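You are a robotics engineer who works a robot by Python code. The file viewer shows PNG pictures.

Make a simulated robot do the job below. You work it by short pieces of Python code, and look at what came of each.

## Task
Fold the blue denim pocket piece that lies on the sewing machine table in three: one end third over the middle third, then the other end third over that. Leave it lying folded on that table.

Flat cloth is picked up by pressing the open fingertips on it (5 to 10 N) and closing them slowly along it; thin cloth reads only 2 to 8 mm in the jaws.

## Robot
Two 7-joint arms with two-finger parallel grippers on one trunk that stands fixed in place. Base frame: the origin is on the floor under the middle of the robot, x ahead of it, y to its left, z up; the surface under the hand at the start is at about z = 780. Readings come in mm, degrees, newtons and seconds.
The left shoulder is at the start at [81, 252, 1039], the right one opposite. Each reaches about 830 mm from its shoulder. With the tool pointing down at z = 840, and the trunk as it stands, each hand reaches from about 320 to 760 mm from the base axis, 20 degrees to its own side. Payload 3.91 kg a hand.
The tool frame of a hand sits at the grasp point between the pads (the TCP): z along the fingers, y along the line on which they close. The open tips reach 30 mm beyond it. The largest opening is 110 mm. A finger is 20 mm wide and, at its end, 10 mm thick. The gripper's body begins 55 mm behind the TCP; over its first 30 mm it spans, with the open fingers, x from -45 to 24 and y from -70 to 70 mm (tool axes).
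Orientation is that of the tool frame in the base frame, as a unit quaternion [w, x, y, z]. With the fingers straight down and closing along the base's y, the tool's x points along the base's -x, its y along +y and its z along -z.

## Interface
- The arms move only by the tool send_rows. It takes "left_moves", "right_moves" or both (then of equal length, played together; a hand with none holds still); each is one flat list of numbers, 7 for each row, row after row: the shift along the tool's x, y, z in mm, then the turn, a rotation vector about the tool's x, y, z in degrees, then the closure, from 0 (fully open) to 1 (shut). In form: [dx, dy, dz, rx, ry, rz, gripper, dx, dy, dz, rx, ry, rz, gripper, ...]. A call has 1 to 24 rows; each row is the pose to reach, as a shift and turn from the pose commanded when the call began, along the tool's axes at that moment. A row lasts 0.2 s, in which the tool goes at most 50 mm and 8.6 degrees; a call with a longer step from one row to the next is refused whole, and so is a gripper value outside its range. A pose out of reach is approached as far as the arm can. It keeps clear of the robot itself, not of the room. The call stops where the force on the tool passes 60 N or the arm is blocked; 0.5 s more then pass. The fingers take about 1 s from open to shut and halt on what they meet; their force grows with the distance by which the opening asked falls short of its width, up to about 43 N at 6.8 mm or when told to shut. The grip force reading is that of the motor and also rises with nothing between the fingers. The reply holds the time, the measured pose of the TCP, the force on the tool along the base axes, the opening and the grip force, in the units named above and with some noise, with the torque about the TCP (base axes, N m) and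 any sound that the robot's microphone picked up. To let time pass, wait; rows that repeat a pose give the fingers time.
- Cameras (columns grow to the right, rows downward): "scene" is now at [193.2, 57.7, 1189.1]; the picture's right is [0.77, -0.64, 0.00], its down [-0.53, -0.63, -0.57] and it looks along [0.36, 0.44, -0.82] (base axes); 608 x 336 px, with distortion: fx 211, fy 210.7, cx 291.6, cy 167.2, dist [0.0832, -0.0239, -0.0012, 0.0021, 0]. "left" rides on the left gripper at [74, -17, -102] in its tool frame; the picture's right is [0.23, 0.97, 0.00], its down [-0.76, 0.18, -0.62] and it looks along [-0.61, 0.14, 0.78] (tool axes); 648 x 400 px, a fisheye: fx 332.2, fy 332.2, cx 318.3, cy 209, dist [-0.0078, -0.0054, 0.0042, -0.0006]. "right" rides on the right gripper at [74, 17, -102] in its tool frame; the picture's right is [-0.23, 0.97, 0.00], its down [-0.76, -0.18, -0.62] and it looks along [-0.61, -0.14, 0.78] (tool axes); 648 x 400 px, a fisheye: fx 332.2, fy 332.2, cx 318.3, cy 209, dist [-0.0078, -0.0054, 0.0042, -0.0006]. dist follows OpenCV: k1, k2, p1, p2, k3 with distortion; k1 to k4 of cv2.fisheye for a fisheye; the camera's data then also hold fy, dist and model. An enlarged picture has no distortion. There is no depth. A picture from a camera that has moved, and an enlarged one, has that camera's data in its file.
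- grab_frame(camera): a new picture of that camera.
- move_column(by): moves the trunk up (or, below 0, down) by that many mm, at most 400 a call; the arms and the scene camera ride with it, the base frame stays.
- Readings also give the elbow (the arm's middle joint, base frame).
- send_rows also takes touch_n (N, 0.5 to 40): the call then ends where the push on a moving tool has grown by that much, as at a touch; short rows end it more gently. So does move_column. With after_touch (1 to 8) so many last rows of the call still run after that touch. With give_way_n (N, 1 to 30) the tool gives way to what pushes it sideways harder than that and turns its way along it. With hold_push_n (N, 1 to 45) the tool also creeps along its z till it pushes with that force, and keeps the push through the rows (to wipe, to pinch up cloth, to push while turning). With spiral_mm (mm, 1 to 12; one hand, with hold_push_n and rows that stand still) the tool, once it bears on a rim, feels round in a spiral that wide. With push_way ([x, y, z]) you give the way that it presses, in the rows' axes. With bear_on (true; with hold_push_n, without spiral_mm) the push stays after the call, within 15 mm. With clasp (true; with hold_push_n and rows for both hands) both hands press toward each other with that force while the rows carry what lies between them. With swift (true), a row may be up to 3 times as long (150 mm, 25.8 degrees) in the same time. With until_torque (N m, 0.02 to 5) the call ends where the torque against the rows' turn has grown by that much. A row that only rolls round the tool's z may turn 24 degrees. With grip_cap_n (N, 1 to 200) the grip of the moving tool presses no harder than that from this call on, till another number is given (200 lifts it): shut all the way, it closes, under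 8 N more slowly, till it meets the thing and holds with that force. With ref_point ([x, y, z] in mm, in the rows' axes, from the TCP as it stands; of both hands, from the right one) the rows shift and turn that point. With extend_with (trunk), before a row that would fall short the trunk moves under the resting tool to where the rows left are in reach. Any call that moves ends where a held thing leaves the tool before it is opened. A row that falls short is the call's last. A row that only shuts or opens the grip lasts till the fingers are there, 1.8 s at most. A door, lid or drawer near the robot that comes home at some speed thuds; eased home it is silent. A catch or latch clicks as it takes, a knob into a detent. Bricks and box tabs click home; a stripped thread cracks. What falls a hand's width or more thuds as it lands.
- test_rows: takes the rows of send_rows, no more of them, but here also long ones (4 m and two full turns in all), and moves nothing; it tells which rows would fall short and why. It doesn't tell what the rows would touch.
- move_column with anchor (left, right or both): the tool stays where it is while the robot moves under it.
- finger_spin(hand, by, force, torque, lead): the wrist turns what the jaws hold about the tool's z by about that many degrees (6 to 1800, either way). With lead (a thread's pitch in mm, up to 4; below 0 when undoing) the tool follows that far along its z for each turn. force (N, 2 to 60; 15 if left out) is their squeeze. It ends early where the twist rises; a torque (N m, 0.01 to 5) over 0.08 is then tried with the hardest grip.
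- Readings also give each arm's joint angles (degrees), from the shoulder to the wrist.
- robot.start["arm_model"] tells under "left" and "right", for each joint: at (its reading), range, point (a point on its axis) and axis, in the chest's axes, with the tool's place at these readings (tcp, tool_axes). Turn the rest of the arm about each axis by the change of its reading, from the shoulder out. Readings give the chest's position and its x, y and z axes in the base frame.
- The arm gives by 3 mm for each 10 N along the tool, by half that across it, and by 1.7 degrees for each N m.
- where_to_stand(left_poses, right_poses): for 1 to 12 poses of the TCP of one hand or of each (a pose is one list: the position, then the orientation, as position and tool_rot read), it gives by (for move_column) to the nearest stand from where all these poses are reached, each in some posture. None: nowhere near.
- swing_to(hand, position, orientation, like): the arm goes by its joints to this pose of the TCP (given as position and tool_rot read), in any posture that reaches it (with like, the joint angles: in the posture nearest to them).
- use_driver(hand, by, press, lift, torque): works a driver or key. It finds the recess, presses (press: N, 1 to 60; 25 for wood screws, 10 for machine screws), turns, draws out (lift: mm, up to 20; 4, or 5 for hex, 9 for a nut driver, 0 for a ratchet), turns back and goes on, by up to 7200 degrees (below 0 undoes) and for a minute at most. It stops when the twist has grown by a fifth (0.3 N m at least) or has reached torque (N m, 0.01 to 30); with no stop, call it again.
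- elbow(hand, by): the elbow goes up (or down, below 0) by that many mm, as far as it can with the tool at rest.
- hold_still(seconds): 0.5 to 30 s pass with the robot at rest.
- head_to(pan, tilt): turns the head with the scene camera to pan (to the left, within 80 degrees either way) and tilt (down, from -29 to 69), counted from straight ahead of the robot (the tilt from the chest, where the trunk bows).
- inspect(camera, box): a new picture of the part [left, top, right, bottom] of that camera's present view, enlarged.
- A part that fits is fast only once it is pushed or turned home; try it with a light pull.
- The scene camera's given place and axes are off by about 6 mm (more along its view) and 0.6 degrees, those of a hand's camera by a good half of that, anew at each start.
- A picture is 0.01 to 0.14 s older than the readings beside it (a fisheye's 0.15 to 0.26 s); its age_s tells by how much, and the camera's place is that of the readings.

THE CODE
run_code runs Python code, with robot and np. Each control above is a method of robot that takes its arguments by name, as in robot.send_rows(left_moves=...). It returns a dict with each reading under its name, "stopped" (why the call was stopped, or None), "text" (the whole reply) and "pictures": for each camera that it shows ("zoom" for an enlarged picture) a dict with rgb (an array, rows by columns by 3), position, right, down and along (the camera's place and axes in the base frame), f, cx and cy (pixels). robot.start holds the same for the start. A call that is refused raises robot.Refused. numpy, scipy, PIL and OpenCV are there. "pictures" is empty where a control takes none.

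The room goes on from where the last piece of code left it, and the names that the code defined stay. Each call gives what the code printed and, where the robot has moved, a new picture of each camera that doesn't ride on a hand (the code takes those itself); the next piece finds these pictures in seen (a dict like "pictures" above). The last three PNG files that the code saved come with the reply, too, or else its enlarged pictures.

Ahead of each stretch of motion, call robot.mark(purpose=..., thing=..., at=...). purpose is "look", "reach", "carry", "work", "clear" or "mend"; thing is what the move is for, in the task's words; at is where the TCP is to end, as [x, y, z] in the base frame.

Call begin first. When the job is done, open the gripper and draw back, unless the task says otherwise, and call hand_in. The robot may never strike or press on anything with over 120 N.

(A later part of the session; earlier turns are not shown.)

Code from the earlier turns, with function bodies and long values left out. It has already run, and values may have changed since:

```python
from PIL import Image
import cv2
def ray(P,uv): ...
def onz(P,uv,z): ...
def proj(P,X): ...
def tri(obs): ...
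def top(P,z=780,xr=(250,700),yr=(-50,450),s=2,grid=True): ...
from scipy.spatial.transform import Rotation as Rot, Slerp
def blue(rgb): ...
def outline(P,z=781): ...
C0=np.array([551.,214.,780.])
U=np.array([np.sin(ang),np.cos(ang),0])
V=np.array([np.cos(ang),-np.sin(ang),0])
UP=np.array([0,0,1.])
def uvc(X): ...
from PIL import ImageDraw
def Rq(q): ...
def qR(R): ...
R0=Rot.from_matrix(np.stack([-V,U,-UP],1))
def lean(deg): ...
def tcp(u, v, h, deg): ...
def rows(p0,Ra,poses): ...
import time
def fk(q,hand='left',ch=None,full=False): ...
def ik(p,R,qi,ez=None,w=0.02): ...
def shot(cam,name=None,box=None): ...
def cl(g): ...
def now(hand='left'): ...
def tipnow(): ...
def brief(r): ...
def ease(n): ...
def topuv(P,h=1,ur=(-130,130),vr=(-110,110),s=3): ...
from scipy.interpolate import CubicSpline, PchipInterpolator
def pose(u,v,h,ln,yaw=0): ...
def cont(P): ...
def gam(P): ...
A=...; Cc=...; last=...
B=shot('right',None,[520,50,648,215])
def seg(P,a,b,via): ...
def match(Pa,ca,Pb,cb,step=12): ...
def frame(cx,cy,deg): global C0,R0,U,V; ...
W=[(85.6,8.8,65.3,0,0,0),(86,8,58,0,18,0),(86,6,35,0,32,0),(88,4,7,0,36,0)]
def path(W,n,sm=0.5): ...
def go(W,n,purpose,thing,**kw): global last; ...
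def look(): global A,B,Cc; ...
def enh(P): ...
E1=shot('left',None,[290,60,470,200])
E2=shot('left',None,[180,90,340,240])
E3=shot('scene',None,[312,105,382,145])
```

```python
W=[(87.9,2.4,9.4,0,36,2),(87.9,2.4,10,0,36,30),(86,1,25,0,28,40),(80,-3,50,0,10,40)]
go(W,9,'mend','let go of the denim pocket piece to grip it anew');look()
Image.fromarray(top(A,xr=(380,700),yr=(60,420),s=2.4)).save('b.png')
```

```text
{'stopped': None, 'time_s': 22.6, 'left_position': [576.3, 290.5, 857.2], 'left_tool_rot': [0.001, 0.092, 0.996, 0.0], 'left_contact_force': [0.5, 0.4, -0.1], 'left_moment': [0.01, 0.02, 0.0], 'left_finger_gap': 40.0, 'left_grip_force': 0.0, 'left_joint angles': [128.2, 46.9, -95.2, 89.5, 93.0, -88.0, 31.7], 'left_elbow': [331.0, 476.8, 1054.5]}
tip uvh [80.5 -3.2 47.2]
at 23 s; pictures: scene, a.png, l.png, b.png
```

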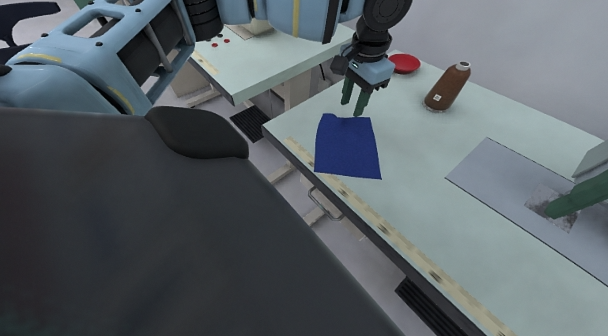

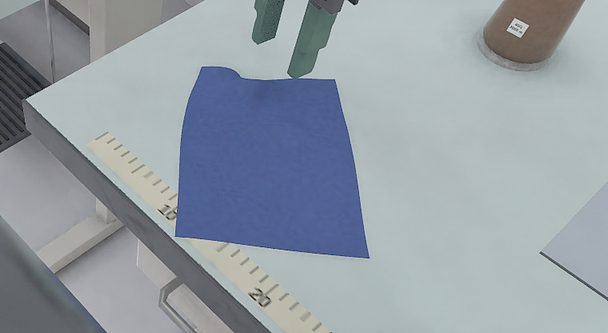

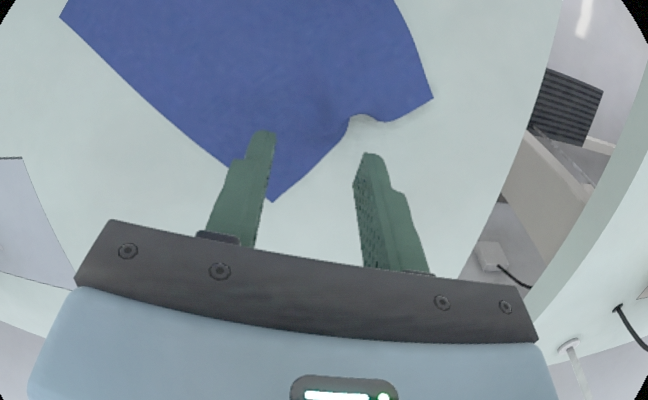

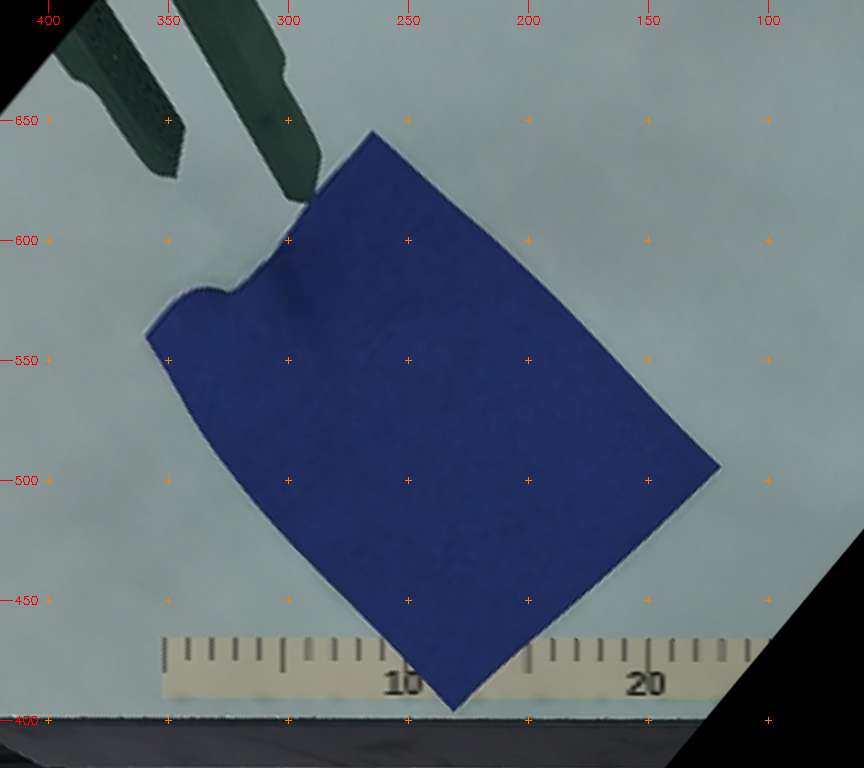

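```python
E1=shot('left',None,[260,50,450,210]);E3=shot('scene',None,[312,105,382,145]);E2=shot('right',None,[560,70,648,170])
Image.fromarray(gam(E1)).save('a.png');Image.fromarray(gam(E3)).save('c.png');Image.fromarray(gam(E2)).save('b.png')
print('A',tri([(A,(201,66)),(Cc,(433,98))]),'D',tri([(A,(335,80)),(Cc,(272,202))]),'C',tri([(A,(370,258)),(Cc,(59,16))]))
```

```text
A (array([555.68603243, 353.91748224, 785.53117229]), [2.1, 2.1]) D (array([635.04005538, 260.31697304, 786.75576111]), [1.6, 1.6]) C (array([501.47689979, 121.6856989 , 779.68010126]), [4.7, 4.7])
at 23 s; pictures: a.png, c.png, b.png
```

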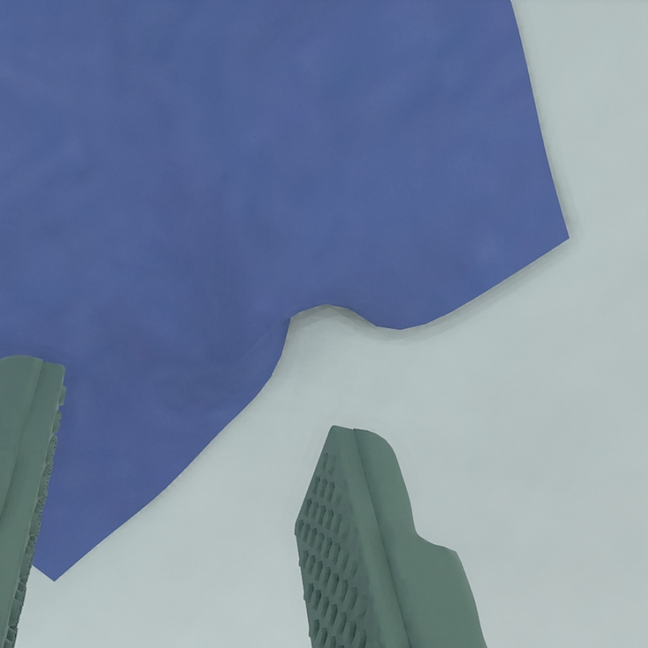

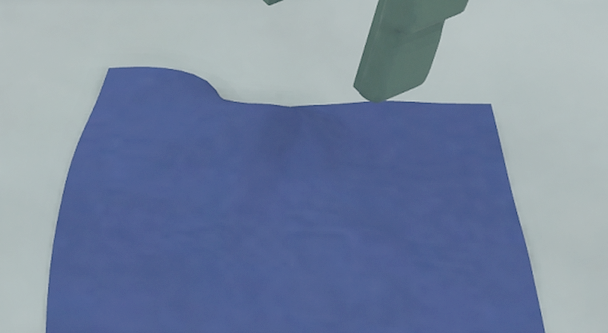

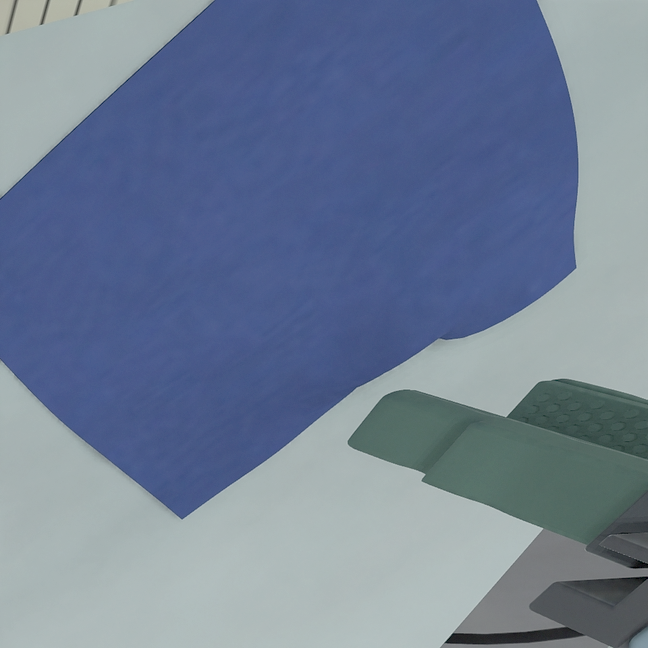

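```python
from scipy.ndimage import gaussian_filter1d, map_coordinates
def subpix(P,c):
    g=P['rgb'].astype(float).sum(2);cs=gaussian_filter1d(c.astype(float),4,axis=0,mode='nearest')
    t=np.gradient(cs,axis=0);t/=np.linalg.norm(t,axis=1,keepdims=True)+1e-9;n=np.c_[-t[:,1],t[:,0]]
    o=np.linspace(-4,4,33);out=[]
    for p,nn in zip(cs,n):
        v=map_coordinates(g,[p[1]+o*nn[1],p[0]+o*nn[0]],order=1);dv=np.abs(np.gradient(v));dv=np.maximum(dv-.3*dv.max(),0)
        out.append(p+nn*(dv@o)/(dv.sum()+1e-9))
    return np.array(out)
E=shot('left',None,[325,75,440,165]);Image.fromarray(gam(E)).save('a.png');print(E['f'])
c=cont(E);c=c[(c[:,0]>5)&(c[:,0]<642)&(c[:,1]>5)&(c[:,1]<642)]
sp=subpix(E,c);X=onz(E,sp,787)[:,:2]
Xs=gaussian_filter1d(X,3,axis=0);d=np.diff(Xs,axis=0);sl_=np.r_[0,np.cumsum(np.linalg.norm(d,axis=1))][1:];an=np.degrees(np.unwrap(np.arctan2(d[:,1],d[:,0])))
im=Image.new('RGB',(1400,800),'white');dr=ImageDraw.Draw(im)
for s1,a1 in zip(sl_,an): dr.ellipse((s1*8-1,400-(a1-np.median(an))*4-1,s1*8+1,400-(a1-np.median(an))*4+1),'blue')
for k in range(0,175,10): dr.line((k*8,0,k*8,800),(220,220,220));dr.text((k*8,5),str(k),'black')
im.save('o.png')
```

```text
1667.1
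at 23 s; pictures: a.png, o.png
```

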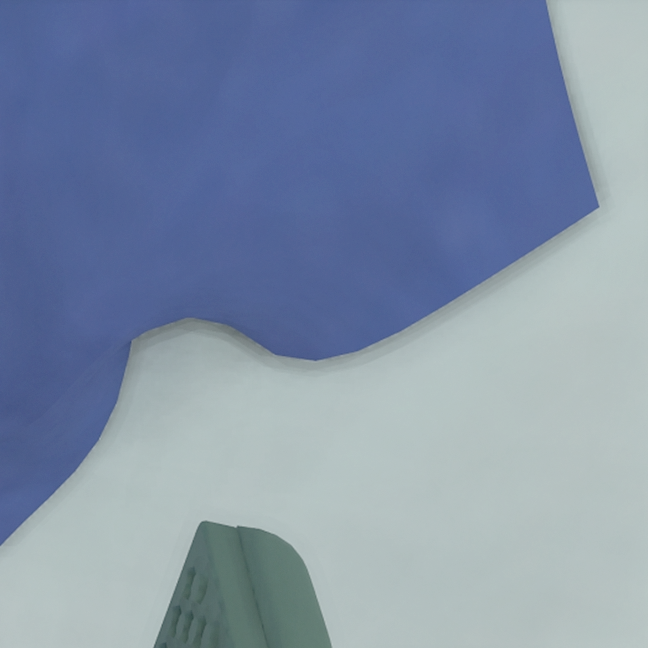

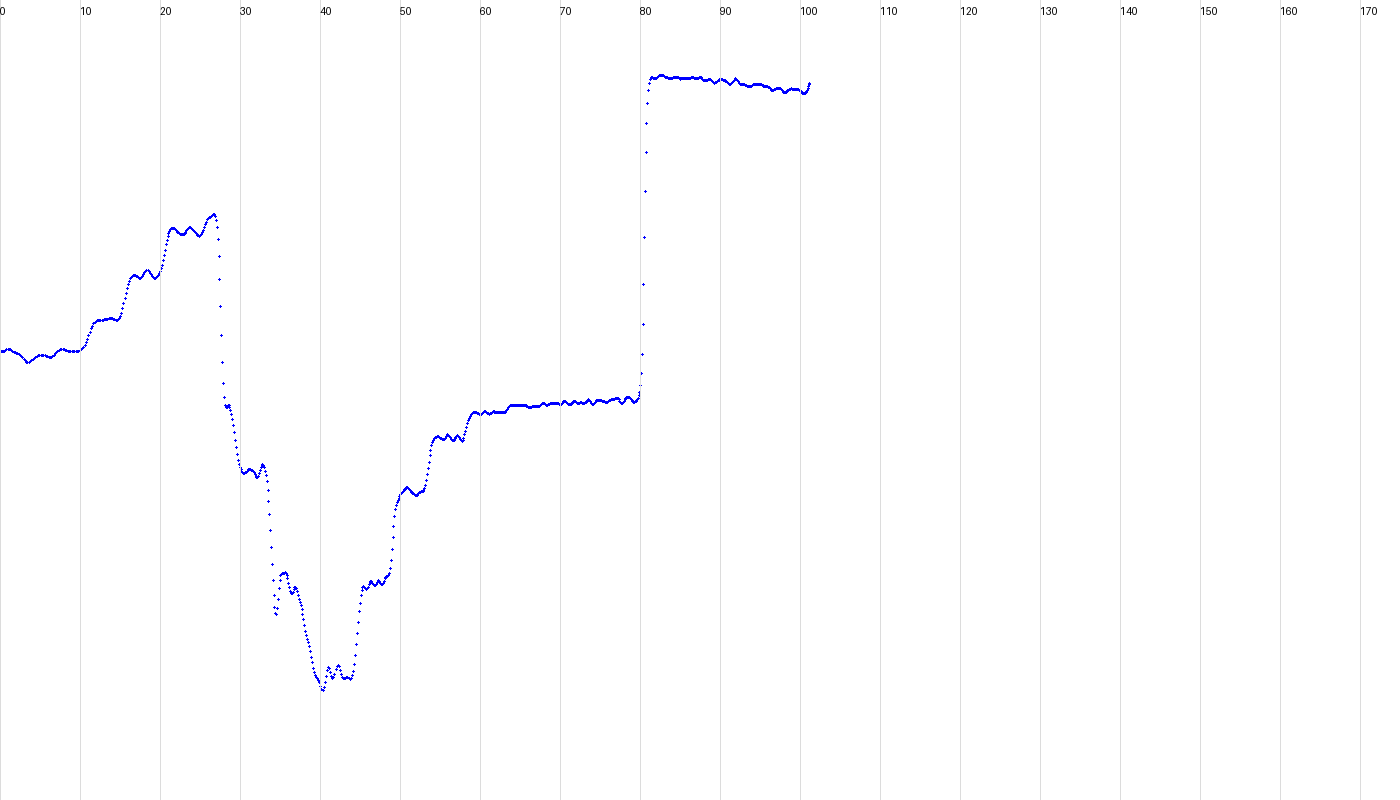

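```python
import scipy.sparse as sps
def mesh(nu=12,nv=9,diag=0):
    idx=lambda i,j:i*nv+j
    X=np.array([[100-200*i/(nu-1),-75+150*j/(nv-1),0] for i in range(nu) for j in range(nv)])*1e-3
    T=[]
    for i in range(nu-1):
        for j in range(nv-1):
            a,b,c,d=idx(i,j),idx(i+1,j),idx(i+1,j+1),idx(i,j+1)
            dd=diag if diag<2 else (i+j+diag)%2
            T+=[(a,b,c),(a,c,d)] if dd==0 else [(a,b,d),(b,c,d)]
    E={}
    for t in T:
        for k in range(3): E.setdefault(tuple(sorted((t[k],t[(k+1)%3]))),[]).append(t[(k+2)%3])
    n=len(X);K=np.zeros((n,n))
    cot=lambda a,b:a@b/np.linalg.norm(np.cross(a,b))
    for (a,b),o in E.items():
        if len(o)==2:
            c,d=o;e0=X[b]-X[a];e1=X[c]-X[a];e2=X[d]-X[a];e3=X[c]-X[b];e4=X[d]-X[b]
            c1,c2,c3,c4=cot(e0,e1),cot(e0,e2),cot(-e0,e3),cot(-e0,e4)
            k=np.array([c3+c4,c1+c2,-c1-c3,-c2-c4]);Ar=(np.linalg.norm(np.cross(e0,e1))+np.linalg.norm(np.cross(e0,e2)))/2
            K[np.ix_([a,b,c,d],[a,b,c,d])]+=np.outer(k,k)/Ar
    Ed=np.array(list(E));D=np.zeros((len(Ed),n));D[np.arange(len(Ed)),Ed[:,0]]=-1;D[np.arange(len(Ed)),Ed[:,1]]=1
    L0=np.linalg.norm(D@X,axis=1);isd=L0>0.023
    S=[]
    for a,b in Ed:
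        m=(X[a]+X[b])/2
        if m[0]>0.04 and abs(m[1])<0.045:
            for t in(.2,.4,.6,.8): r=np.zeros(n);r[a]=1-t;r[b]=t;S.append(r)
    f=lambda M:sps.csr_matrix(M.astype(np.float32))
    return dict(X=X,T=np.array(T),K=f(K),D=f(D),Dt=f(D.T),L0=L0.astype(np.float32),isd=isd,S=f(np.array(S)),St=f(np.array(S).T),nv=nv,nu=nu)
class Sim:
    def __init__(s,M,Leg,kd,mu):
        s.M=M;N=s.N=len(Leg);n=len(M['X']);s.m=0.012/n
        s.x=np.repeat(M['X'][:,:,None],N,2).astype(np.float32);s.v=s.x*0
        s.B=(3.92*(np.array(Leg)*1e-3)**3).astype(np.float32);s.mu=np.array(mu,np.float32)
        s.k=np.where(M['isd'][:,None],np.array(kd)[None],150.).astype(np.float32)
    def run(s,T,tool=None,holds=None,dt=4e-4):
        M=s.M;N=s.N;n=len(s.x);mm=lambda A,y:(A@y.reshape(len(y),-1)).reshape(-1,3,N);ns=int(T/dt)
        for it in range(ns):
            if it%5==0:
                t=it/ns;tl=tool(t) if tool else None;hd=holds(t,tl) if holds else []
            x=s.x;e=mm(M['D'],x);l=np.sqrt((e*e).sum(1));ev=(mm(M['D'],s.v)*e).sum(1)/l
            F=-mm(M['Dt'],e*((s.k*(l-M['L0'][:,None]+1e-4*ev))/l)[:,None])-s.B*mm(M['K'],x)
            F[:,2]-=s.m*9.8;F-=s.m*12*s.v
            if tl is not None:
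                p,R,g=tl;R=R.astype(np.float32);q=np.matmul(R.T,mm(M['S'],x)-p.astype(np.float32)[None,:,None])
                ay=abs(q[:,1]);d=np.stack([0.009-abs(q[:,0]),ay-g/2,g/2+0.010-ay,-q[:,2]],0);mn=d.min(0);w=d.argmin(0);pen=np.clip(mn,0,0.003)*40
                fl=np.stack([pen*(w==0)*np.sign(q[:,0]),pen*np.sign(q[:,1])*((w==2)*1.-(w==1)),pen*(w==3)],1).astype(np.float32)
                F+=mm(M['St'],np.matmul(R,fl))
            for i,pt in hd: F[i]+=150*(np.reshape(pt,(3,-1))-x[i])
            v=s.v+F*(dt/s.m);jn=np.maximum(-(x[:,2]/dt+v[:,2]),0);v[:,2]+=jn
            vt=np.sqrt(v[:,0]**2+v[:,1]**2)+1e-9;sc=np.maximum(1-s.mu*jn/vt,0);v[:,0]*=sc;v[:,1]*=sc
            s.v=v;s.x=x+v*dt
def stool(W):
    # W rows: u,v,h,lean,yaw,gap in model frame (u,v,z is left-handed like U,V,UP)
    W=np.array(W,float);d=np.r_[0,np.cumsum(np.sqrt((np.diff(W[:,:3],axis=0)**2).sum(1)+(1.5*np.diff(W[:,3]))**2+(1.5*np.diff(W[:,4]))**2+(np.diff(W[:,5]))**2)+1e-6)];f=PchipInterpolator(d/d[-1],W)
    def tl(t):
        u,v,h,ln,yw,g=f(min(1,t*1.1));a=np.radians(ln);b=np.radians(yw)
        z=np.array([-np.sin(a),0,-np.cos(a)]);y=np.array([np.cos(a),0,-np.sin(a)]);xx=np.array([0,-1.,0])
        xx,y=np.cos(b)*xx+np.sin(b)*(-y),np.cos(b)*y+np.sin(b)*xx
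        return np.array([u,v,h-1])*1e-3,np.stack([xx,y,z],1),g*1e-3
    return tl
import itertools
PS=np.array(list(itertools.product([10,15,20,26,33],[0.3,3,100],[0.3,0.7])))
frame(551,214,20.6)
OBS={'arc':uvc([(570,284,820),(385,260,780),(433,114,780),(615,208,788)]),'hang':uvc([(572,339,849),(418,260,780),(513,144,780),(651,278,815)]),
'low':uvc([(567,337,785),(409,237,780),(506,123,780),(626,268,810)]),'rel':uvc([(556,354,784),(404,231,780),(505,121,780),(635,260,784)])}
def replay(diag,PS,nu=12):
    M=mesh(nu,9,diag);s=Sim(M,*PS.T);out={};co=[0,(nu-1)*9,nu*9-1,8]
    s.x[13,2]=0.002;x0=M['X']
    s.run(0.6,stool([(77,0,3,0,0,30),(77,0,3,0,0,4)]),lambda t,tl:[(4,x0[4]+[-(0.03-tl[2])/2,0,0]),(22,x0[22]+[(0.03-tl[2])/2*.8,0,0])]);out['pinch']=s.x.copy()
    hold=lambda t,tl:[(13,tl[0]-0.014*tl[1][:,2])]
    s.run(2,stool([(76,.9,3,0,0,3),(72,.7,15,-5,-.5,3),(63,.3,29,-12,-1,3),(50,-.3,38,-21,-1.5,3),(35,-1,39,-29,-2,3),(23,-1.5,33,-36,-2.5,3),(16,-1.8,21,-40,-2.5,3)]),hold);out['arc']=s.x.copy()
    s.run(1.5,stool([(16.1,-2.3,21.1,-40,-2.5,3),(35,0,35,-28,-2,3),(62,4,52,-13,-1,3),(85,8,65,0,0,3)]),hold);out['hang']=s.x.copy()
    return M,out,co
t0=time.time();RES={}
RES[0]=replay(0,PS);print(time.time()-t0)
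def report(M,out,co,PS):
    for k in range(len(PS)):
        print(PS[k],' | '.join(' '.join(str((out[n][c,:,k]*1e3).round(0).astype(int)) for c in co)+' e%.0f'%np.linalg.norm(out[n][co,:,k]*1e3-OBS[n],axis=1).mean() for n in('arc','hang')))
print(OBS['arc'].round(0).tolist(),OBS['hang'].round(0).tolist());report(*RES[0],PS)
```

```text
6.969268798828125
[[72.0, -7.0, 40.0], [-15.0, -172.0, 0.0], [-135.0, -75.0, 0.0], [17.0, 62.0, 8.0]] [[124.0, -24.0, 69.0], [-4.0, -141.0, 0.0], [-79.0, -11.0, 0.0], [95.0, 71.0, 35.0]]
[10.   0.3  0.3] [ 73 -18   0] [-70 -77   0] [-98  68   0] [40 19  0] e87 | [105 -15   1] [-60 -77   0] [-85  69   0] [71 16  0] e76
[10.   0.3  0.7] [ 53 -28   0] [-43 -66   0] [-98  68   0] [69 24  0] e93 | [ 71 -16   0] [-43 -67   0] [-95  66   0] [74 25  0] e78
[10.   3.   0.3] [ 61 -38   0] [-74 -92   0] [-100   56    0] [36 19  0] e84 | [102 -11  11] [-32 -88   0] [-67  58   0] [98 18 10] e63
[10.   3.   0.7] [ 10 -68   0] [-85 -80   0] [-92  70   0] [39 28  0] e101 | [ 81 -52  28] [-54 -77   0] [-69  72   0] [89 14  5] e74
[ 10.  100.    0.3] [ 43 -58   0] [-99 -73   0] [-105   77    0] [28  0  0] e105 | [108 -10  26] [-54 -62   0] [-61  88   0] [100  25   9] e74
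[ 10.  100.    0.7] [ 26 -73  19] [-97 -74   0] [-102   76    0] [34  2  0] e107 | [120 -12  29] [-60 -65   0] [-65  85   0] [101  23   8] e72
[15.   0.3  0.3] [ 19 -61   0] [-68 -77   0] [-99  69   0] [57 29  0] e99 | [116 -35  37] [-61 -77   0] [-84  69   0] [94 33  8] e62
[15.   0.3  0.7] [ 18 -69   0] [-72 -75   0] [-99  73   0] [58 23  0] e103 | [115 -30  11] [-72 -75   0] [-90  68   0] [87 25 11] e71
[15.   3.   0.3] [  1 -73  12] [-76 -91   0] [-101   57    0] [56 21  0] e99 | [132 -47  56] [-42 -82   0] [-69  65   0] [106  15  12] e59
[15.   3.   0.7] [ 16 -70   0] [-88 -80   0] [-94  70   0] [19 67  0] e93 | [106 -41  23] [-54 -77   0] [-68  72   0] [52 45 21] e67
[ 15.  100.    0.3] [ 56 -35   0] [-99 -75   0] [-116   74    0] [54 40  0] e94 | [125 -29  40] [-60 -58   0] [-62  92   0] [113  20  14] e73
[ 15.  100.    0.7] [ 26 -71   4] [-102  -74    0] [-102   76    0] [51 47  0] e103 | [124 -25  36] [-63 -65   0] [-70  85   0] [111  21  12] e71
[20.   0.3  0.3] [ 11 -70   7] [-81 -77   0] [-97  71   0] [51 31  0] e102 | [118 -46  37] [-64 -73   0] [-80  74   0] [101  37  16] e64
[20.   0.3  0.7] [  5 -71   6] [-87 -76   0] [-100   74    0] [57 27  0] e106 | [108 -47  27] [-80 -72   0] [-97  69   0] [83 28  4] e72
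[20.   3.   0.3] [ 12 -73   0] [-77 -88   0] [-103   59    0] [35 12  0] e99 | [118 -60  58] [-46 -69   0] [-57  80   0] [105  15  29] e68
[20.   3.   0.7] [  4 -74   0] [-84 -80   0] [-90  70   0] [54 23 20] e106 | [123 -55  50] [-53 -73   0] [-66  77   0] [102  15  29] e66
[ 20.  100.    0.3] [ 20 -75  24] [-113  -74    0] [-135   74    0] [44 35  0] e103 | [123 -46  47] [-67 -55   0] [-65  95   0] [118  32  16] e73
[ 20.  100.    0.7] [ 13 -79  30] [-103  -73    0] [-103   77    0] [47 55  4] e103 | [124 -47  46] [-66 -65   0] [-71  85   0] [115  30  14] e69
[26.   0.3  0.3] [  7 -72  13] [-87 -77   0] [-96  72   0] [-10  65  46] e103 | [112 -55  48] [-65 -73   0] [-76  76   0] [111  51  29] e61
[26.   0.3  0.7] [  7 -78   5] [-87 -76   0] [-96  74   0] [ 5 57 59] e107 | [101 -61  37] [-81 -72   0] [-88  71   0] [92 33 21] e70
[26.   3.   0.3] [  7 -75   0] [-84 -85   0] [-101   64    0] [32 50 65] e104 | [122 -58  54] [-50 -67   0] [-59  83   0] [111  31  33] e66
[26.   3.   0.7] [  3 -75   0] [-87 -79   0] [-93  71   0] [36 48 64] e109 | [123 -56  49] [-56 -71   0] [-65  79   0] [107  28  31] e65
[ 26.  100.    0.3] [-10 -75  46] [-131  -70    0] [-126   80    0] [48 62 42] e116 | [116 -57  58] [-70 -54   0] [-65  96   0] [121  43  21] e73
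[ 26.  100.    0.7] [  1 -78  42] [-105  -73    0] [-105   77    0] [43 66 34] e107 | [119 -55  58] [-68 -64   0] [-71  87   0] [117  42  19] e68
[33.   0.3  0.3] [ 19 -77  43] [-89 -74   0] [-96  75   0] [ 5 68 65] e106 | [108 -61  55] [-67 -69   0] [-72  80   0] [113  63  43] e63
[33.   0.3  0.7] [ 16 -77  45] [-92 -74   0] [-96  76   0] [-5 66 65] e108 | [ 99 -61  55] [-79 -70   0] [-88  75   0] [100  61  40] e62
[33.   3.   0.3] [ 15 -78  47] [-94 -83   0] [-104   67    0] [ 1 67 64] e103 | [111 -65  73] [-53 -73   0] [-60  77   0] [122  71  59] e63
[33.   3.   0.7] [ 11 -78  46] [-93 -77   0] [-96  73   0] [ 0 67 65] e107 | [111 -64  71] [-58 -73   0] [-64  77   0] [120  71  56] e63
[ 33.  100.    0.3] [ 21 -78  24] [-172  -50    0] [-151   99    0] [44 65 21] e123 | [105 -65  70] [-73 -50   0] [-62  99   0] [126  60  38] e76
[ 33.  100.    0.7] [-10 -74  53] [-106  -73    0] [-106   77    0] [ 5 68 63] e113 | [110 -64  71] [-70 -63   0] [-70  87   0] [121  60  34] e68
at 23 s; pictures: none, as the robot has not moved
```

```python
PS=np.array(list(itertools.product([15,22,30,38],[3,100],[0.2,0.4,0.7])))
def trial(kind,W,diag=0,PS=PS,dep=0.012,T=2.5):
    M=mesh(12,9,diag);s=Sim(M,*PS.T);x0=M['X'];out={}
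    w0=list(W[0])
    if kind=='B':
        G=13;s.x[G,2]=0.002
        s.run(0.6,stool([w0[:5]+[30],w0[:5]+[4]]),lambda t,tl:[(4,x0[4]+[-(0.03-tl[2])/2,0,0]),(22,x0[22]+[(0.03-tl[2])/2*.8,0,0])])
    else:
        G=4;s.x[G,2]=0.002;s.x[13,2]=0.001
        s.run(0.6,stool([w0[:5]+[30],w0[:5]+[4]]),lambda t,tl:[(3,x0[3]+[0,(0.03-tl[2])/2,0]),(5,x0[5]-[0,(0.03-tl[2])/2,0])])
    out['pinch']=s.x.copy();tl0=stool(W)(0);loc=tl0[1].T@(s.x[G]-tl0[0][:,None]);loc[1]=0;out['loc']=loc
    hold=lambda t,tl:[(G,tl[0][:,None]+tl[1]@loc)]
    s.run(T,stool(W),hold);out['end']=s.x.copy();s.run(1.2);out['rel']=s.x.copy()
    return M,out
def summ(M,out,PS=PS):
    for k in range(len(PS)):
        f=lambda n,c:str((out[n][c,:,k]*1e3).round(0).astype(int).tolist())
        print(PS[k],'end A',f('end',0),'D',f('end',8),'far',f('end',103),'| rel A',f('rel',0),'M',f('rel',4),'D',f('rel',8),'far',f('rel',103),'zmax %.0f'%(out['rel'][:,2,k].max()*1e3))
WB=[(77,0,3,0,0,3),(68,0,40,-8,0,3),(45,0,72,-20,0,3),(15,0,78,-32,0,3),(-3,0,55,-40,0,3),(-5,0,30,-40,0,3),(0,0,10,-40,0,3)]
WC=[(95,0,3,0,90,3),(82,0,45,-8,90,3),(52,0,80,-22,90,3),(12,0,85,-38,90,3),(-14,0,58,-48,90,3),(-22,0,30,-50,90,3),(-22,0,8,-50,90,3)]
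oB=trial('B',WB);summ(*oB);print();oC=trial('C',WC);summ(*oC);print((oC[1]['loc']*1e3).round(0))
```

```text
[15.   3.   0.2] end A [49, -45, 0] D [19, 50, 0] far [-96, -35, 0] | rel A [50, -48, 0] M [18, 20, 0] D [-14, 87, 0] far [-97, -35, 0] zmax 0
[15.   3.   0.4] end A [35, -53, 0] D [36, 40, 0] far [-102, -13, 0] | rel A [37, -57, 0] M [13, -11, 18] D [41, 40, 0] far [-103, -13, 0] zmax 18
[15.   3.   0.7] end A [7, -78, 0] D [42, -21, 0] far [-89, -4, 0] | rel A [7, -78, 0] M [9, -35, 0] D [43, -20, 0] far [-89, -4, 0] zmax 19
[ 15.  100.    0.2] end A [26, -71, 0] D [3, -15, 0] far [-106, -6, 0] | rel A [26, -71, 0] M [3, -16, 0] D [4, -15, 0] far [-106, -6, 0] zmax 3
[ 15.  100.    0.4] end A [36, -60, 0] D [37, 0, 0] far [-99, 0, 0] | rel A [36, -59, 0] M [-4, -23, 15] D [37, -1, 0] far [-100, 0, 0] zmax 27
[ 15.  100.    0.7] end A [22, -71, 0] D [39, 0, 0] far [-105, 3, 0] | rel A [23, -70, 0] M [4, -14, 0] D [41, -5, 0] far [-105, 3, 0] zmax 19
[22.   3.   0.2] end A [26, -54, 18] D [-49, 70, 9] far [-96, -36, 0] | rel A [21, -58, 0] M [-15, 7, 0] D [-52, 73, 0] far [-95, -36, 0] zmax 0
[22.   3.   0.4] end A [8, -57, 26] D [-28, 83, 5] far [-105, -12, 0] | rel A [0, -68, 0] M [-14, 6, 0] D [-29, 80, 0] far [-103, -12, 0] zmax 0
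[22.   3.   0.7] end A [9, -57, 25] D [-22, 84, 4] far [-102, -8, 0] | rel A [0, -67, 0] M [-11, 7, 0] D [-22, 81, 0] far [-101, -7, 0] zmax 0
[ 22.  100.    0.2] end A [-9, -75, 1] D [62, 33, 0] far [-108, -11, 0] | rel A [-9, -75, 0] M [5, -11, 19] D [62, 32, 0] far [-108, -11, 0] zmax 19
[ 22.  100.    0.4] end A [-8, -74, 0] D [62, 29, 0] far [-107, -4, 0] | rel A [-11, -72, 0] M [2, -10, 13] D [62, 30, 0] far [-107, -4, 0] zmax 14
[ 22.  100.    0.7] end A [23, -73, 0] D [20, 75, 0] far [-106, -1, 0] | rel A [23, -74, 0] M [22, 1, 0] D [20, 76, 0] far [-106, -1, 0] zmax 0
[30.   3.   0.2] end A [41, -45, 35] D [-61, 59, 13] far [-112, -40, 0] | rel A [99, -12, 0] M [64, 54, 0] D [29, 121, 0] far [-113, -40, 0] zmax 0
[30.   3.   0.4] end A [9, -55, 37] D [-27, 85, 9] far [-106, -9, 0] | rel A [-3, -71, 0] M [-15, 3, 0] D [-27, 77, 0] far [-105, -9, 0] zmax 0
[30.   3.   0.7] end A [9, -55, 36] D [-24, 86, 9] far [-105, -6, 0] | rel A [-3, -69, 0] M [-14, 5, 0] D [-25, 79, 0] far [-104, -6, 0] zmax 0
[ 30.  100.    0.2] end A [13, -73, 27] D [-15, 58, 56] far [-112, -9, 0] | rel A [96, -54, 0] M [86, 20, 0] D [75, 95, 0] far [-112, -8, 0] zmax 0
[ 30.  100.    0.4] end A [-10, -75, 13] D [8, 67, 45] far [-108, -3, 0] | rel A [-14, -74, 0] M [-17, 1, 0] D [-21, 75, 0] far [-108, -3, 0] zmax 0
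[ 30.  100.    0.7] end A [-11, -75, 14] D [8, 68, 43] far [-107, -1, 0] | rel A [-15, -75, 0] M [-16, 0, 0] D [-17, 75, 0] far [-107, -1, 0] zmax 0
[38.   3.   0.2] end A [49, -46, 0] D [-11, 90, 0] far [-165, -58, 0] | rel A [49, -46, 0] M [18, 22, 0] D [-11, 91, 0] far [-165, -58, 0] zmax 0
[38.   3.   0.4] end A [17, -50, 47] D [-29, 85, 11] far [-106, -9, 0] | rel A [104, -50, 0] M [91, 24, 0] D [79, 98, 0] far [-106, -9, 0] zmax 0
[38.   3.   0.7] end A [15, -51, 47] D [-24, 86, 11] far [-106, -5, 0] | rel A [103, -55, 0] M [93, 20, 0] D [84, 94, 0] far [-106, -5, 0] zmax 0
[ 38.  100.    0.2] end A [22, -74, 1] D [19, 75, 0] far [-180, -3, 0] | rel A [22, -74, 0] M [20, 1, 0] D [19, 76, 0] far [-180, -3, 0] zmax 0
[ 38.  100.    0.4] end A [-11, -75, 8] D [1, 65, 50] far [-108, -3, 0] | rel A [95, -68, 0] M [92, 7, 0] D [89, 82, 0] far [-108, -2, 0] zmax 0
[ 38.  100.    0.7] end A [-12, -75, 11] D [2, 67, 45] far [-107, -1, 0] | rel A [95, -72, 0] M [94, 3, 0] D [92, 78, 0] far [-106, -1, 0] zmax 0

[15.   3.   0.2] end A [-46, -33, 0] D [-5, 44, 0] far [-104, 14, 0] | rel A [-51, -62, 0] M [-50, 13, 0] D [-12, 52, 0] far [-105, 14, 0] zmax 0
[15.   3.   0.4] end A [-41, -59, 0] D [0, 34, 0] far [-100, 2, 0] | rel A [-40, -66, 0] M [-46, 9, 0] D [0, 33, 0] far [-100, 2, 0] zmax 13
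[15.   3.   0.7] end A [-28, -69, 4] D [34, -14, 0] far [-85, 1, 0] | rel A [-29, -72, 0] M [-12, -14, 0] D [34, -14, 0] far [-85, 1, 0] zmax 18
[ 15.  100.    0.2] end A [-12, -74, 0] D [4, 44, 0] far [-102, 31, 0] | rel A [-13, -73, 0] M [-26, 1, 0] D [5, 45, 0] far [-102, 31, 0] zmax 18
[ 15.  100.    0.4] end A [-19, -75, 0] D [-12, 58, 0] far [-110, 9, 0] | rel A [-22, -69, 0] M [-19, 6, 0] D [2, 62, 0] far [-110, 9, 0] zmax 0
[ 15.  100.    0.7] end A [-29, -75, 0] D [-19, 19, 0] far [-111, 2, 0] | rel A [-19, -75, 0] M [-24, -6, 15] D [-21, 21, 0] far [-111, 2, 0] zmax 26
[22.   3.   0.2] end A [-24, -75, 0] D [-29, 75, 0] far [-112, 13, 0] | rel A [-25, -69, 0] M [-20, 6, 0] D [-15, 81, 0] far [-111, 13, 0] zmax 0
[22.   3.   0.4] end A [-9, -73, 0] D [-44, 73, 0] far [-105, 2, 0] | rel A [-8, -70, 0] M [-14, 5, 0] D [-19, 80, 0] far [-105, 2, 0] zmax 0
[22.   3.   0.7] end A [5, -71, 0] D [-17, 69, 0] far [-85, 1, 0] | rel A [8, -77, 0] M [6, -2, 0] D [5, 73, 0] far [-85, 1, 0] zmax 0
[ 22.  100.    0.2] end A [-13, -74, 0] D [-38, 74, 0] far [-106, 31, 0] | rel A [-29, -58, 0] M [-16, 16, 0] D [-4, 90, 0] far [-106, 32, 0] zmax 0
[ 22.  100.    0.4] end A [-21, -75, 0] D [-30, 75, 0] far [-109, 9, 0] | rel A [-22, -70, 0] M [-18, 5, 0] D [-15, 80, 0] far [-109, 9, 0] zmax 0
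[ 22.  100.    0.7] end A [-22, -75, 0] D [-27, 75, 0] far [-110, 3, 0] | rel A [-20, -73, 0] M [-19, 2, 0] D [-19, 77, 0] far [-110, 3, 0] zmax 0
[30.   3.   0.2] end A [-31, -75, 0] D [-21, 75, 0] far [-117, 13, 0] | rel A [-32, -72, 0] M [-26, 3, 0] D [-21, 78, 0] far [-117, 13, 0] zmax 0
[30.   3.   0.4] end A [-25, -75, 0] D [-24, 75, 0] far [-117, 4, 0] | rel A [-25, -74, 0] M [-25, 1, 0] D [-24, 76, 0] far [-116, 4, 0] zmax 0
[30.   3.   0.7] end A [3, -74, 21] D [-12, 71, 0] far [-84, 0, 0] | rel A [95, -79, 33] M [66, -12, 46] D [25, 51, 44] far [-84, 0, 0] zmax 47
[ 30.  100.    0.2] end A [-20, -74, 7] D [-38, 74, 0] far [-109, 31, 0] | rel A [-11, -75, 22] M [-21, -2, 14] D [-28, 72, 0] far [-109, 31, 0] zmax 25
[ 30.  100.    0.4] end A [-22, -75, 0] D [-28, 75, 0] far [-111, 9, 0] | rel A [-23, -70, 0] M [-20, 5, 0] D [-17, 80, 0] far [-111, 9, 0] zmax 0
[ 30.  100.    0.7] end A [-23, -75, 0] D [-27, 75, 0] far [-110, 2, 0] | rel A [-20, -74, 0] M [-19, 2, 0] D [-19, 77, 0] far [-110, 2, 0] zmax 0
[38.   3.   0.2] end A [-24, -75, 8] D [-37, 74, 2] far [-117, 11, 0] | rel A [78, -75, 0] M [82, 0, 0] D [88, 75, 0] far [-117, 11, 0] zmax 0
[38.   3.   0.4] end A [-28, -75, 0] D [-24, 75, 0] far [-118, 4, 0] | rel A [-28, -75, 0] M [-27, 0, 0] D [-24, 75, 0] far [-118, 4, 0] zmax 0
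[38.   3.   0.7] end A [3, -74, 32] D [-17, 74, 14] far [-83, 0, 0] | rel A [118, -73, 0] M [117, 2, 0] D [117, 77, 0] far [-83, 0, 0] zmax 0
[ 38.  100.    0.2] end A [-24, -74, 10] D [-38, 74, 0] far [-111, 29, 0] | rel A [76, -76, 0] M [87, -2, 0] D [99, 72, 0] far [-110, 29, 0] zmax 0
[ 38.  100.    0.4] end A [-23, -75, 0] D [-29, 75, 3] far [-113, 7, 0] | rel A [84, -74, 0] M [87, 1, 0] D [89, 76, 0] far [-113, 7, 0] zmax 0
[ 38.  100.    0.7] end A [-24, -76, 1] D [-27, 74, 0] far [-111, 2, 0] | rel A [89, -74, 0] M [89, 1, 0] D [90, 76, 0] far [-111, 2, 0] zmax 0
[[ 11.  11. -21.   9.   9.   8.  11.  11. -21.   9.   9.   8.  11.  11.
  -21.   9.   8.   8.  11.  11. -21.   9.   8.   8.]
 [  0.   0.   0.   0.   0.   0.   0.   0.   0.   0.   0.   0.   0.   0.
    0.   0.   0.   0.   0.   0.   0.   0.   0.   0.]
 [  2.   2.   2.   2.   2.   2.   2.   2.   2.   2.   2.   2.   2.   2.
    2.   2.   2.   2.   2.   2.   2.   2.   2.   2.]]
at 23 s; pictures: none, as the robot has not moved
```

```python
def trialC(W,diag=0,PS=PS,dep=0.010,T=2.5,gap=3,off=0.):
    M=mesh(12,9,diag);s=Sim(M,*PS.T);x0=M['X'];out={};w0=list(W[0]);G=4
    loc=np.array([off,0,-dep]);tl0=stool(W)(0);tgt=tl0[0]+tl0[1]@loc
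    s.run(0.6,stool([w0[:5]+[30],w0[:5]+[gap]]),lambda t,tl:[(G,x0[G]+(tgt-x0[G])*min(1,t*1.2)**.5)])
    out['pinch']=s.x.copy()
    s.run(T,stool(W),lambda t,tl:[(G,tl[0]+tl[1]@loc)]);out['end']=s.x.copy();s.run(1.2);out['rel']=s.x.copy()
    return M,out
WC=[(97,0,1,0,90,3),(84,0,42,-8,90,3),(54,0,76,-22,90,3),(14,0,80,-38,90,3),(-12,0,55,-48,90,3),(-20,0,28,-50,90,3),(-20,0,8,-50,90,3)]
oC=trialC(WC);summ(*oC);print((oC[1]['pinch'][[0,3,4,5,8],:,7]*1e3).round(0))
print();WC2=[w[:3]+(w[3]*.4,)+w[4:] for w in WC];oC2=trialC(WC2);summ(*oC2)
```

```text
[15.   3.   0.2] end A [-34, -65, 0] D [29, 36, 11] far [-94, -2, 0] | rel A [-33, -71, 0] M [-40, 4, 0] D [29, 32, 0] far [-95, -2, 0] zmax 12
[15.   3.   0.4] end A [-9, -69, 0] D [-5, 5, 0] far [-102, 0, 0] | rel A [-9, -74, 0] M [-10, 1, 0] D [-10, 4, 0] far [-101, 0, 0] zmax 0
[15.   3.   0.7] end A [4, -60, 0] D [-11, 38, 0] far [-101, 0, 0] | rel A [-8, -77, 0] M [-10, -5, 11] D [-5, 2, 0] far [-100, 0, 0] zmax 11
[ 15.  100.    0.2] end A [-8, -71, 0] D [-9, 21, 0] far [-85, -8, 0] | rel A [-12, -66, 0] M [-31, 5, 7] D [2, 20, 0] far [-85, -8, 0] zmax 26
[ 15.  100.    0.4] end A [-33, -73, 0] D [27, 22, 0] far [-94, -2, 0] | rel A [-29, -86, 0] M [-38, -13, 0] D [19, 17, 0] far [-94, -2, 0] zmax 22
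[ 15.  100.    0.7] end A [-11, -71, 0] D [-5, 39, 0] far [-103, 1, 0] | rel A [-10, -72, 0] M [-14, 2, 8] D [-2, 57, 0] far [-103, 1, 0] zmax 18
[22.   3.   0.2] end A [-41, -73, 9] D [-46, 72, 12] far [-101, -3, 0] | rel A [-43, -76, 0] M [-46, -1, 0] D [-49, 74, 0] far [-101, -3, 0] zmax 0
[22.   3.   0.4] end A [-43, -73, 11] D [-45, 72, 10] far [-101, 0, 0] | rel A [-45, -77, 0] M [-46, -2, 0] D [-48, 73, 0] far [-101, 0, 0] zmax 0
[22.   3.   0.7] end A [-42, -74, 13] D [-46, 64, 0] far [-100, 0, 0] | rel A [-45, -77, 0] M [-46, -2, 0] D [-47, 73, 0] far [-100, 0, 0] zmax 0
[ 22.  100.    0.2] end A [-33, -75, 9] D [-46, 72, 23] far [-100, -10, 0] | rel A [-34, -76, 0] M [-46, -2, 0] D [-58, 72, 0] far [-100, -10, 0] zmax 0
[ 22.  100.    0.4] end A [-39, -75, 14] D [-43, 73, 17] far [-101, -3, 0] | rel A [-42, -76, 0] M [-46, -1, 0] D [-49, 74, 0] far [-100, -3, 0] zmax 0
[ 22.  100.    0.7] end A [-43, -75, 14] D [-41, 72, 19] far [-101, 0, 0] | rel A [-47, -75, 0] M [-47, 0, 0] D [-47, 75, 0] far [-101, 0, 0] zmax 0
[30.   3.   0.2] end A [-21, -73, 0] D [-36, 73, 0] far [-83, -4, 0] | rel A [-21, -73, 0] M [-29, 2, 0] D [-37, 76, 0] far [-83, -4, 0] zmax 0
[30.   3.   0.4] end A [-42, -74, 9] D [-45, 73, 10] far [-99, -1, 0] | rel A [-43, -78, 0] M [-45, -3, 0] D [-46, 72, 0] far [-99, -1, 0] zmax 0
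[30.   3.   0.7] end A [-43, -74, 11] D [-44, 72, 11] far [-99, 0, 0] | rel A [-45, -78, 0] M [-46, -3, 0] D [-46, 72, 0] far [-100, 0, 0] zmax 0
[ 30.  100.    0.2] end A [-16, -74, 2] D [-43, 73, 3] far [-83, -10, 0] | rel A [-15, -74, 0] M [-29, 0, 0] D [-43, 74, 0] far [-83, -10, 0] zmax 0
[ 30.  100.    0.4] end A [-43, -74, 15] D [-40, 73, 19] far [-102, -1, 0] | rel A [-46, -76, 0] M [-47, -1, 0] D [-48, 74, 0] far [-101, -1, 0] zmax 0
[ 30.  100.    0.7] end A [-43, -74, 16] D [-40, 73, 18] far [-102, 0, 0] | rel A [-47, -76, 0] M [-47, -1, 0] D [-47, 74, 0] far [-101, 0, 0] zmax 0
[38.   3.   0.2] end A [-5, -69, 30] D [-50, 72, 11] far [-123, -8, 0] | rel A [85, -54, 0] M [74, 20, 0] D [64, 95, 0] far [-124, -8, 0] zmax 0
[38.   3.   0.4] end A [-19, -74, 23] D [-31, 74, 4] far [-103, 0, 0] | rel A [97, -74, 0] M [98, 1, 0] D [98, 76, 0] far [-102, 0, 0] zmax 0
[38.   3.   0.7] end A [-19, -74, 23] D [-31, 74, 4] far [-101, 0, 0] | rel A [100, -74, 0] M [99, 1, 0] D [99, 76, 0] far [-101, 0, 0] zmax 0
[ 38.  100.    0.2] end A [-3, -71, 23] D [-50, 72, 12] far [-122, -11, 0] | rel A [88, -48, 0] M [74, 26, 0] D [60, 100, 0] far [-122, -11, 0] zmax 0
[ 38.  100.    0.4] end A [-28, -75, 23] D [-24, 73, 0] far [-103, -1, 0] | rel A [98, -75, 0] M [97, 0, 0] D [97, 75, 0] far [-103, -1, 0] zmax 0
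[ 38.  100.    0.7] end A [-44, -74, 16] D [-41, 73, 19] far [-102, 0, 0] | rel A [98, -76, 0] M [98, -1, 0] D [98, 74, 0] far [-102, 0, 0] zmax 0
[[100. -72.   0.]
 [ 99. -16.   0.]
 [ 97.   0.  10.]
 [ 96.  19.  10.]
 [ 98.  73.   0.]]

[15.   3.   0.2] end A [2, -61, 0] D [-4, 32, 0] far [-99, -2, 0] | rel A [1, -67, 0] M [-9, 8, 0] D [7, 31, 0] far [-99, -2, 0] zmax 0
[15.   3.   0.4] end A [6, -57, 0] D [-3, 6, 0] far [-100, -1, 0] | rel A [-7, -74, 0] M [-9, 1, 0] D [-9, 5, 0] far [-100, -1, 0] zmax 0
[15.   3.   0.7] end A [4, -59, 0] D [-3, 5, 0] far [-101, 0, 0] | rel A [-8, -75, 0] M [-10, -4, 13] D [-4, 4, 0] far [-100, 0, 0] zmax 13
[ 15.  100.    0.2] end A [13, -53, 0] D [-3, 15, 0] far [-91, -13, 0] | rel A [-17, -70, 0] M [-38, 2, 0] D [-2, 15, 0] far [-91, -13, 0] zmax 6
[ 15.  100.    0.4] end A [-2, -59, 4] D [-12, 21, 0] far [-106, 0, 0] | rel A [-9, -67, 0] M [-16, 6, 8] D [-9, 30, 0] far [-106, 0, 0] zmax 15
[ 15.  100.    0.7] end A [5, -47, 25] D [-4, 10, 0] far [-100, -2, 0] | rel A [-6, -73, 0] M [-11, -1, 13] D [-4, 11, 0] far [-100, -2, 0] zmax 13
[22.   3.   0.2] end A [-11, -73, 0] D [-39, 69, 0] far [-100, -3, 0] | rel A [0, -84, 0] M [-22, -12, 0] D [-45, 59, 0] far [-100, -3, 0] zmax 18
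[22.   3.   0.4] end A [-17, -74, 0] D [-36, 70, 0] far [-101, 0, 0] | rel A [-8, -85, 0] M [-27, -12, 0] D [-44, 61, 0] far [-101, 0, 0] zmax 18
[22.   3.   0.7] end A [-25, -74, 2] D [-45, 61, 0] far [-101, 0, 0] | rel A [-45, -80, 0] M [-46, -5, 0] D [-47, 70, 0] far [-101, 0, 0] zmax 0
[ 22.  100.    0.2] end A [-20, -75, 19] D [-51, 69, 21] far [-101, -18, 0] | rel A [-31, -78, 0] M [-48, -5, 0] D [-65, 68, 0] far [-101, -18, 0] zmax 0
[ 22.  100.    0.4] end A [-33, -75, 14] D [-39, 73, 15] far [-95, -4, 0] | rel A [-36, -76, 0] M [-40, -1, 0] D [-45, 74, 0] far [-95, -4, 0] zmax 0
[ 22.  100.    0.7] end A [-34, -74, 21] D [-39, 72, 20] far [-101, 0, 0] | rel A [-46, -76, 0] M [-46, -1, 0] D [-46, 74, 0] far [-101, 0, 0] zmax 0
[30.   3.   0.2] end A [-22, -74, 3] D [-30, 73, 3] far [-117, -5, 0] | rel A [-22, -75, 0] M [-26, 0, 0] D [-30, 75, 0] far [-117, -4, 0] zmax 0
[30.   3.   0.4] end A [-15, -75, 13] D [-22, 73, 0] far [-102, 0, 0] | rel A [-10, -77, 0] M [-11, -2, 0] D [-12, 73, 0] far [-102, 0, 0] zmax 0
[30.   3.   0.7] end A [-16, -75, 15] D [-24, 73, 0] far [-101, 0, 0] | rel A [4, -89, 9] M [-10, -16, 4] D [-28, 57, 0] far [-101, 0, 0] zmax 23
[ 30.  100.    0.2] end A [-6, -72, 15] D [-67, 60, 21] far [-111, -18, 0] | rel A [8, -73, 3] M [-34, -11, 0] D [-77, 50, 0] far [-111, -18, 0] zmax 23
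[ 30.  100.    0.4] end A [-21, -76, 16] D [-19, 72, 0] far [-99, -1, 0] | rel A [102, -73, 0] M [101, 2, 0] D [100, 77, 0] far [-99, -1, 0] zmax 0
[ 30.  100.    0.7] end A [-22, -76, 15] D [-17, 73, 0] far [-101, 0, 0] | rel A [99, -75, 0] M [99, 0, 0] D [99, 75, 0] far [-101, 0, 0] zmax 0
[38.   3.   0.2] end A [15, -61, 35] D [-54, 67, 27] far [-140, -19, 0] | rel A [69, -48, 0] M [53, 25, 0] D [36, 98, 0] far [-142, -19, 0] zmax 0
[38.   3.   0.4] end A [-14, -75, 24] D [-31, 74, 18] far [-103, -1, 0] | rel A [97, -73, 0] M [97, 2, 0] D [97, 77, 0] far [-103, -1, 0] zmax 0
[38.   3.   0.7] end A [-14, -75, 24] D [-31, 74, 18] far [-101, 0, 0] | rel A [100, -73, 0] M [99, 2, 0] D [99, 77, 0] far [-101, 0, 0] zmax 0
[ 38.  100.    0.2] end A [16, -63, 33] D [-59, 65, 22] far [-136, -24, 0] | rel A [76, -38, 0] M [54, 34, 0] D [32, 105, 0] far [-137, -25, 0] zmax 0
[ 38.  100.    0.4] end A [-21, -76, 21] D [-26, 74, 20] far [-103, -1, 0] | rel A [98, -73, 0] M [97, 2, 0] D [96, 77, 0] far [-103, -1, 0] zmax 0
[ 38.  100.    0.7] end A [-23, -76, 21] D [-24, 75, 20] far [-102, 0, 0] | rel A [98, -75, 0] M [98, 0, 0] D [98, 75, 0] far [-102, 0, 0] zmax 0
at 23 s; pictures: none, as the robot has not moved
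```

```python
Pl=shot('left');Ps=shot('scene',None,[300,100,400,195])
frame(528,243.6,47.5)
for P in(Ps,):
    X,c=outline(P);q=uvc(X);m=q[:,0]<-90
    for v in(-60,-30,0,30,60): print(v,q[m&(abs(q[:,1]-v)<4)][:,0].mean().round(1))
    for u in(-90,-60,-30,0,30,60,80):
        mm_=abs(q[:,0]-u)<3;print(u,q[mm_&(q[:,1]<0)][:,1].mean().round(1),q[mm_&(q[:,1]>0)][:,1].mean().round(1))
def pose(u,v,h,ln,yaw=0):
    R=Rot.from_rotvec(np.radians(ln)*np.cross(UP,U))*Rot.from_rotvec(np.radians(yaw)*UP)*R0;return C0+u*U+v*V+h*UP-30*R.as_matrix()[:,2],R
def state():
    p,R=now();z=R.as_matrix()[:,2];ln=np.degrees(np.arctan2(-z@U,-z[2]));Rr=Rot.from_rotvec(-np.radians(ln)*np.cross(UP,U))*R*R0.inv()
    return tuple(tipnow())+(round(ln,1),round(np.degrees(Rr.as_rotvec()[2]),1),last['left_finger_gap'])
print(state())
for ln in(50,42):
    W1=[(-92,0,15,-15,90),(-92,0,2,-15,90),(-82,0,42,0,90),(-54,0,76,18,90),(-14,0,80,36,90),(12,0,55,48,90),(20,0,10,50,90),(50,0,40,45,90)]
    W2=[(92,0,30,15,90),(92,0,2,15,90),(82,0,42,0,90),(54,0,76,-18,90),(14,0,80,-34,90),(-12,0,55,-ln,90),(-20,0,10,-ln,90),(-50,0,40,-ln,90)]
    print(robot.test_rows(left_moves=rows(*now(),[(*pose(*w),.7) for w in W1+W2]))['text'])
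```

```text
-60 -99.7
-30 -100.3
0 -101.3
30 -101.4
60 -100.9
-90 -74.5 74.9
-60 -75.0 73.9
-30 -76.5 73.4
0 -77.2 72.3
30 -76.1 70.3
60 -72.5 67.0
80 -67.9 65.2
(np.float64(67.3), np.float64(-1.9), np.float64(47.2), np.float64(-0.1), np.float64(36.9), 40.0)
every row is in reach
every row is in reach
at 23 s; pictures: scene, 099_zoom.png
```

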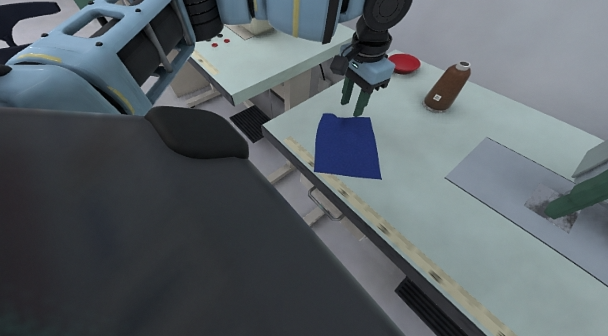

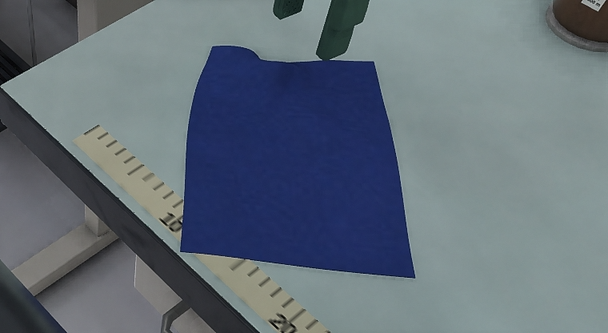

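```python
W=[state(),(10,0,52,-4,56,36),(-60,0,38,-11,80,31),(-91,0,12,-15,90,30)]
go(W,13,'reach','near end of the blue denim pocket piece');print(state())
Pl=shot('left','l.png');Pz=shot('left','lz.png',[220,60,420,260])
X,c=outline(Pl);q=uvc(X);m=q[:,0]<-90
for v in(-60,-30,0,30,60): print(v,q[m&(abs(q[:,1]-v)<4)][:,0].mean().round(1))
for u in(-90,-60):
    mm_=abs(q[:,0]-u)<3;print(u,q[mm_&(q[:,1]<-50)][:,1].mean().round(1),q[mm_&(q[:,1]>50)][:,1].mean().round(1))
```

```text
{'stopped': None, 'time_s': 25.5, 'left_position': [456.3, 177.1, 822.9], 'left_tool_rot': [0.123, -0.357, 0.925, 0.049], 'left_contact_force': [0.3, -0.2, -0.2], 'left_moment': [0.03, -0.03, 0.0], 'left_finger_gap': 30.8, 'left_grip_force': 0.1, 'left_joint angles': [126.9, 39.6, -100.2, 123.2, 75.6, -90.9, 126.5], 'left_elbow': [354.7, 441.7, 1050.8]}
tip uvh [-89.9   0.5  14. ]
(np.float64(-89.9), np.float64(0.5), np.float64(14.0), np.float64(-15.2), np.float64(89.7), 30.8)
-60 -109.5
-30 -106.2
0 -109.7
30 -106.1
60 -108.1
-90 -68.4 67.7
-60 -60.3 66.5
at 26 s; pictures: scene, l.png, lz.png
```

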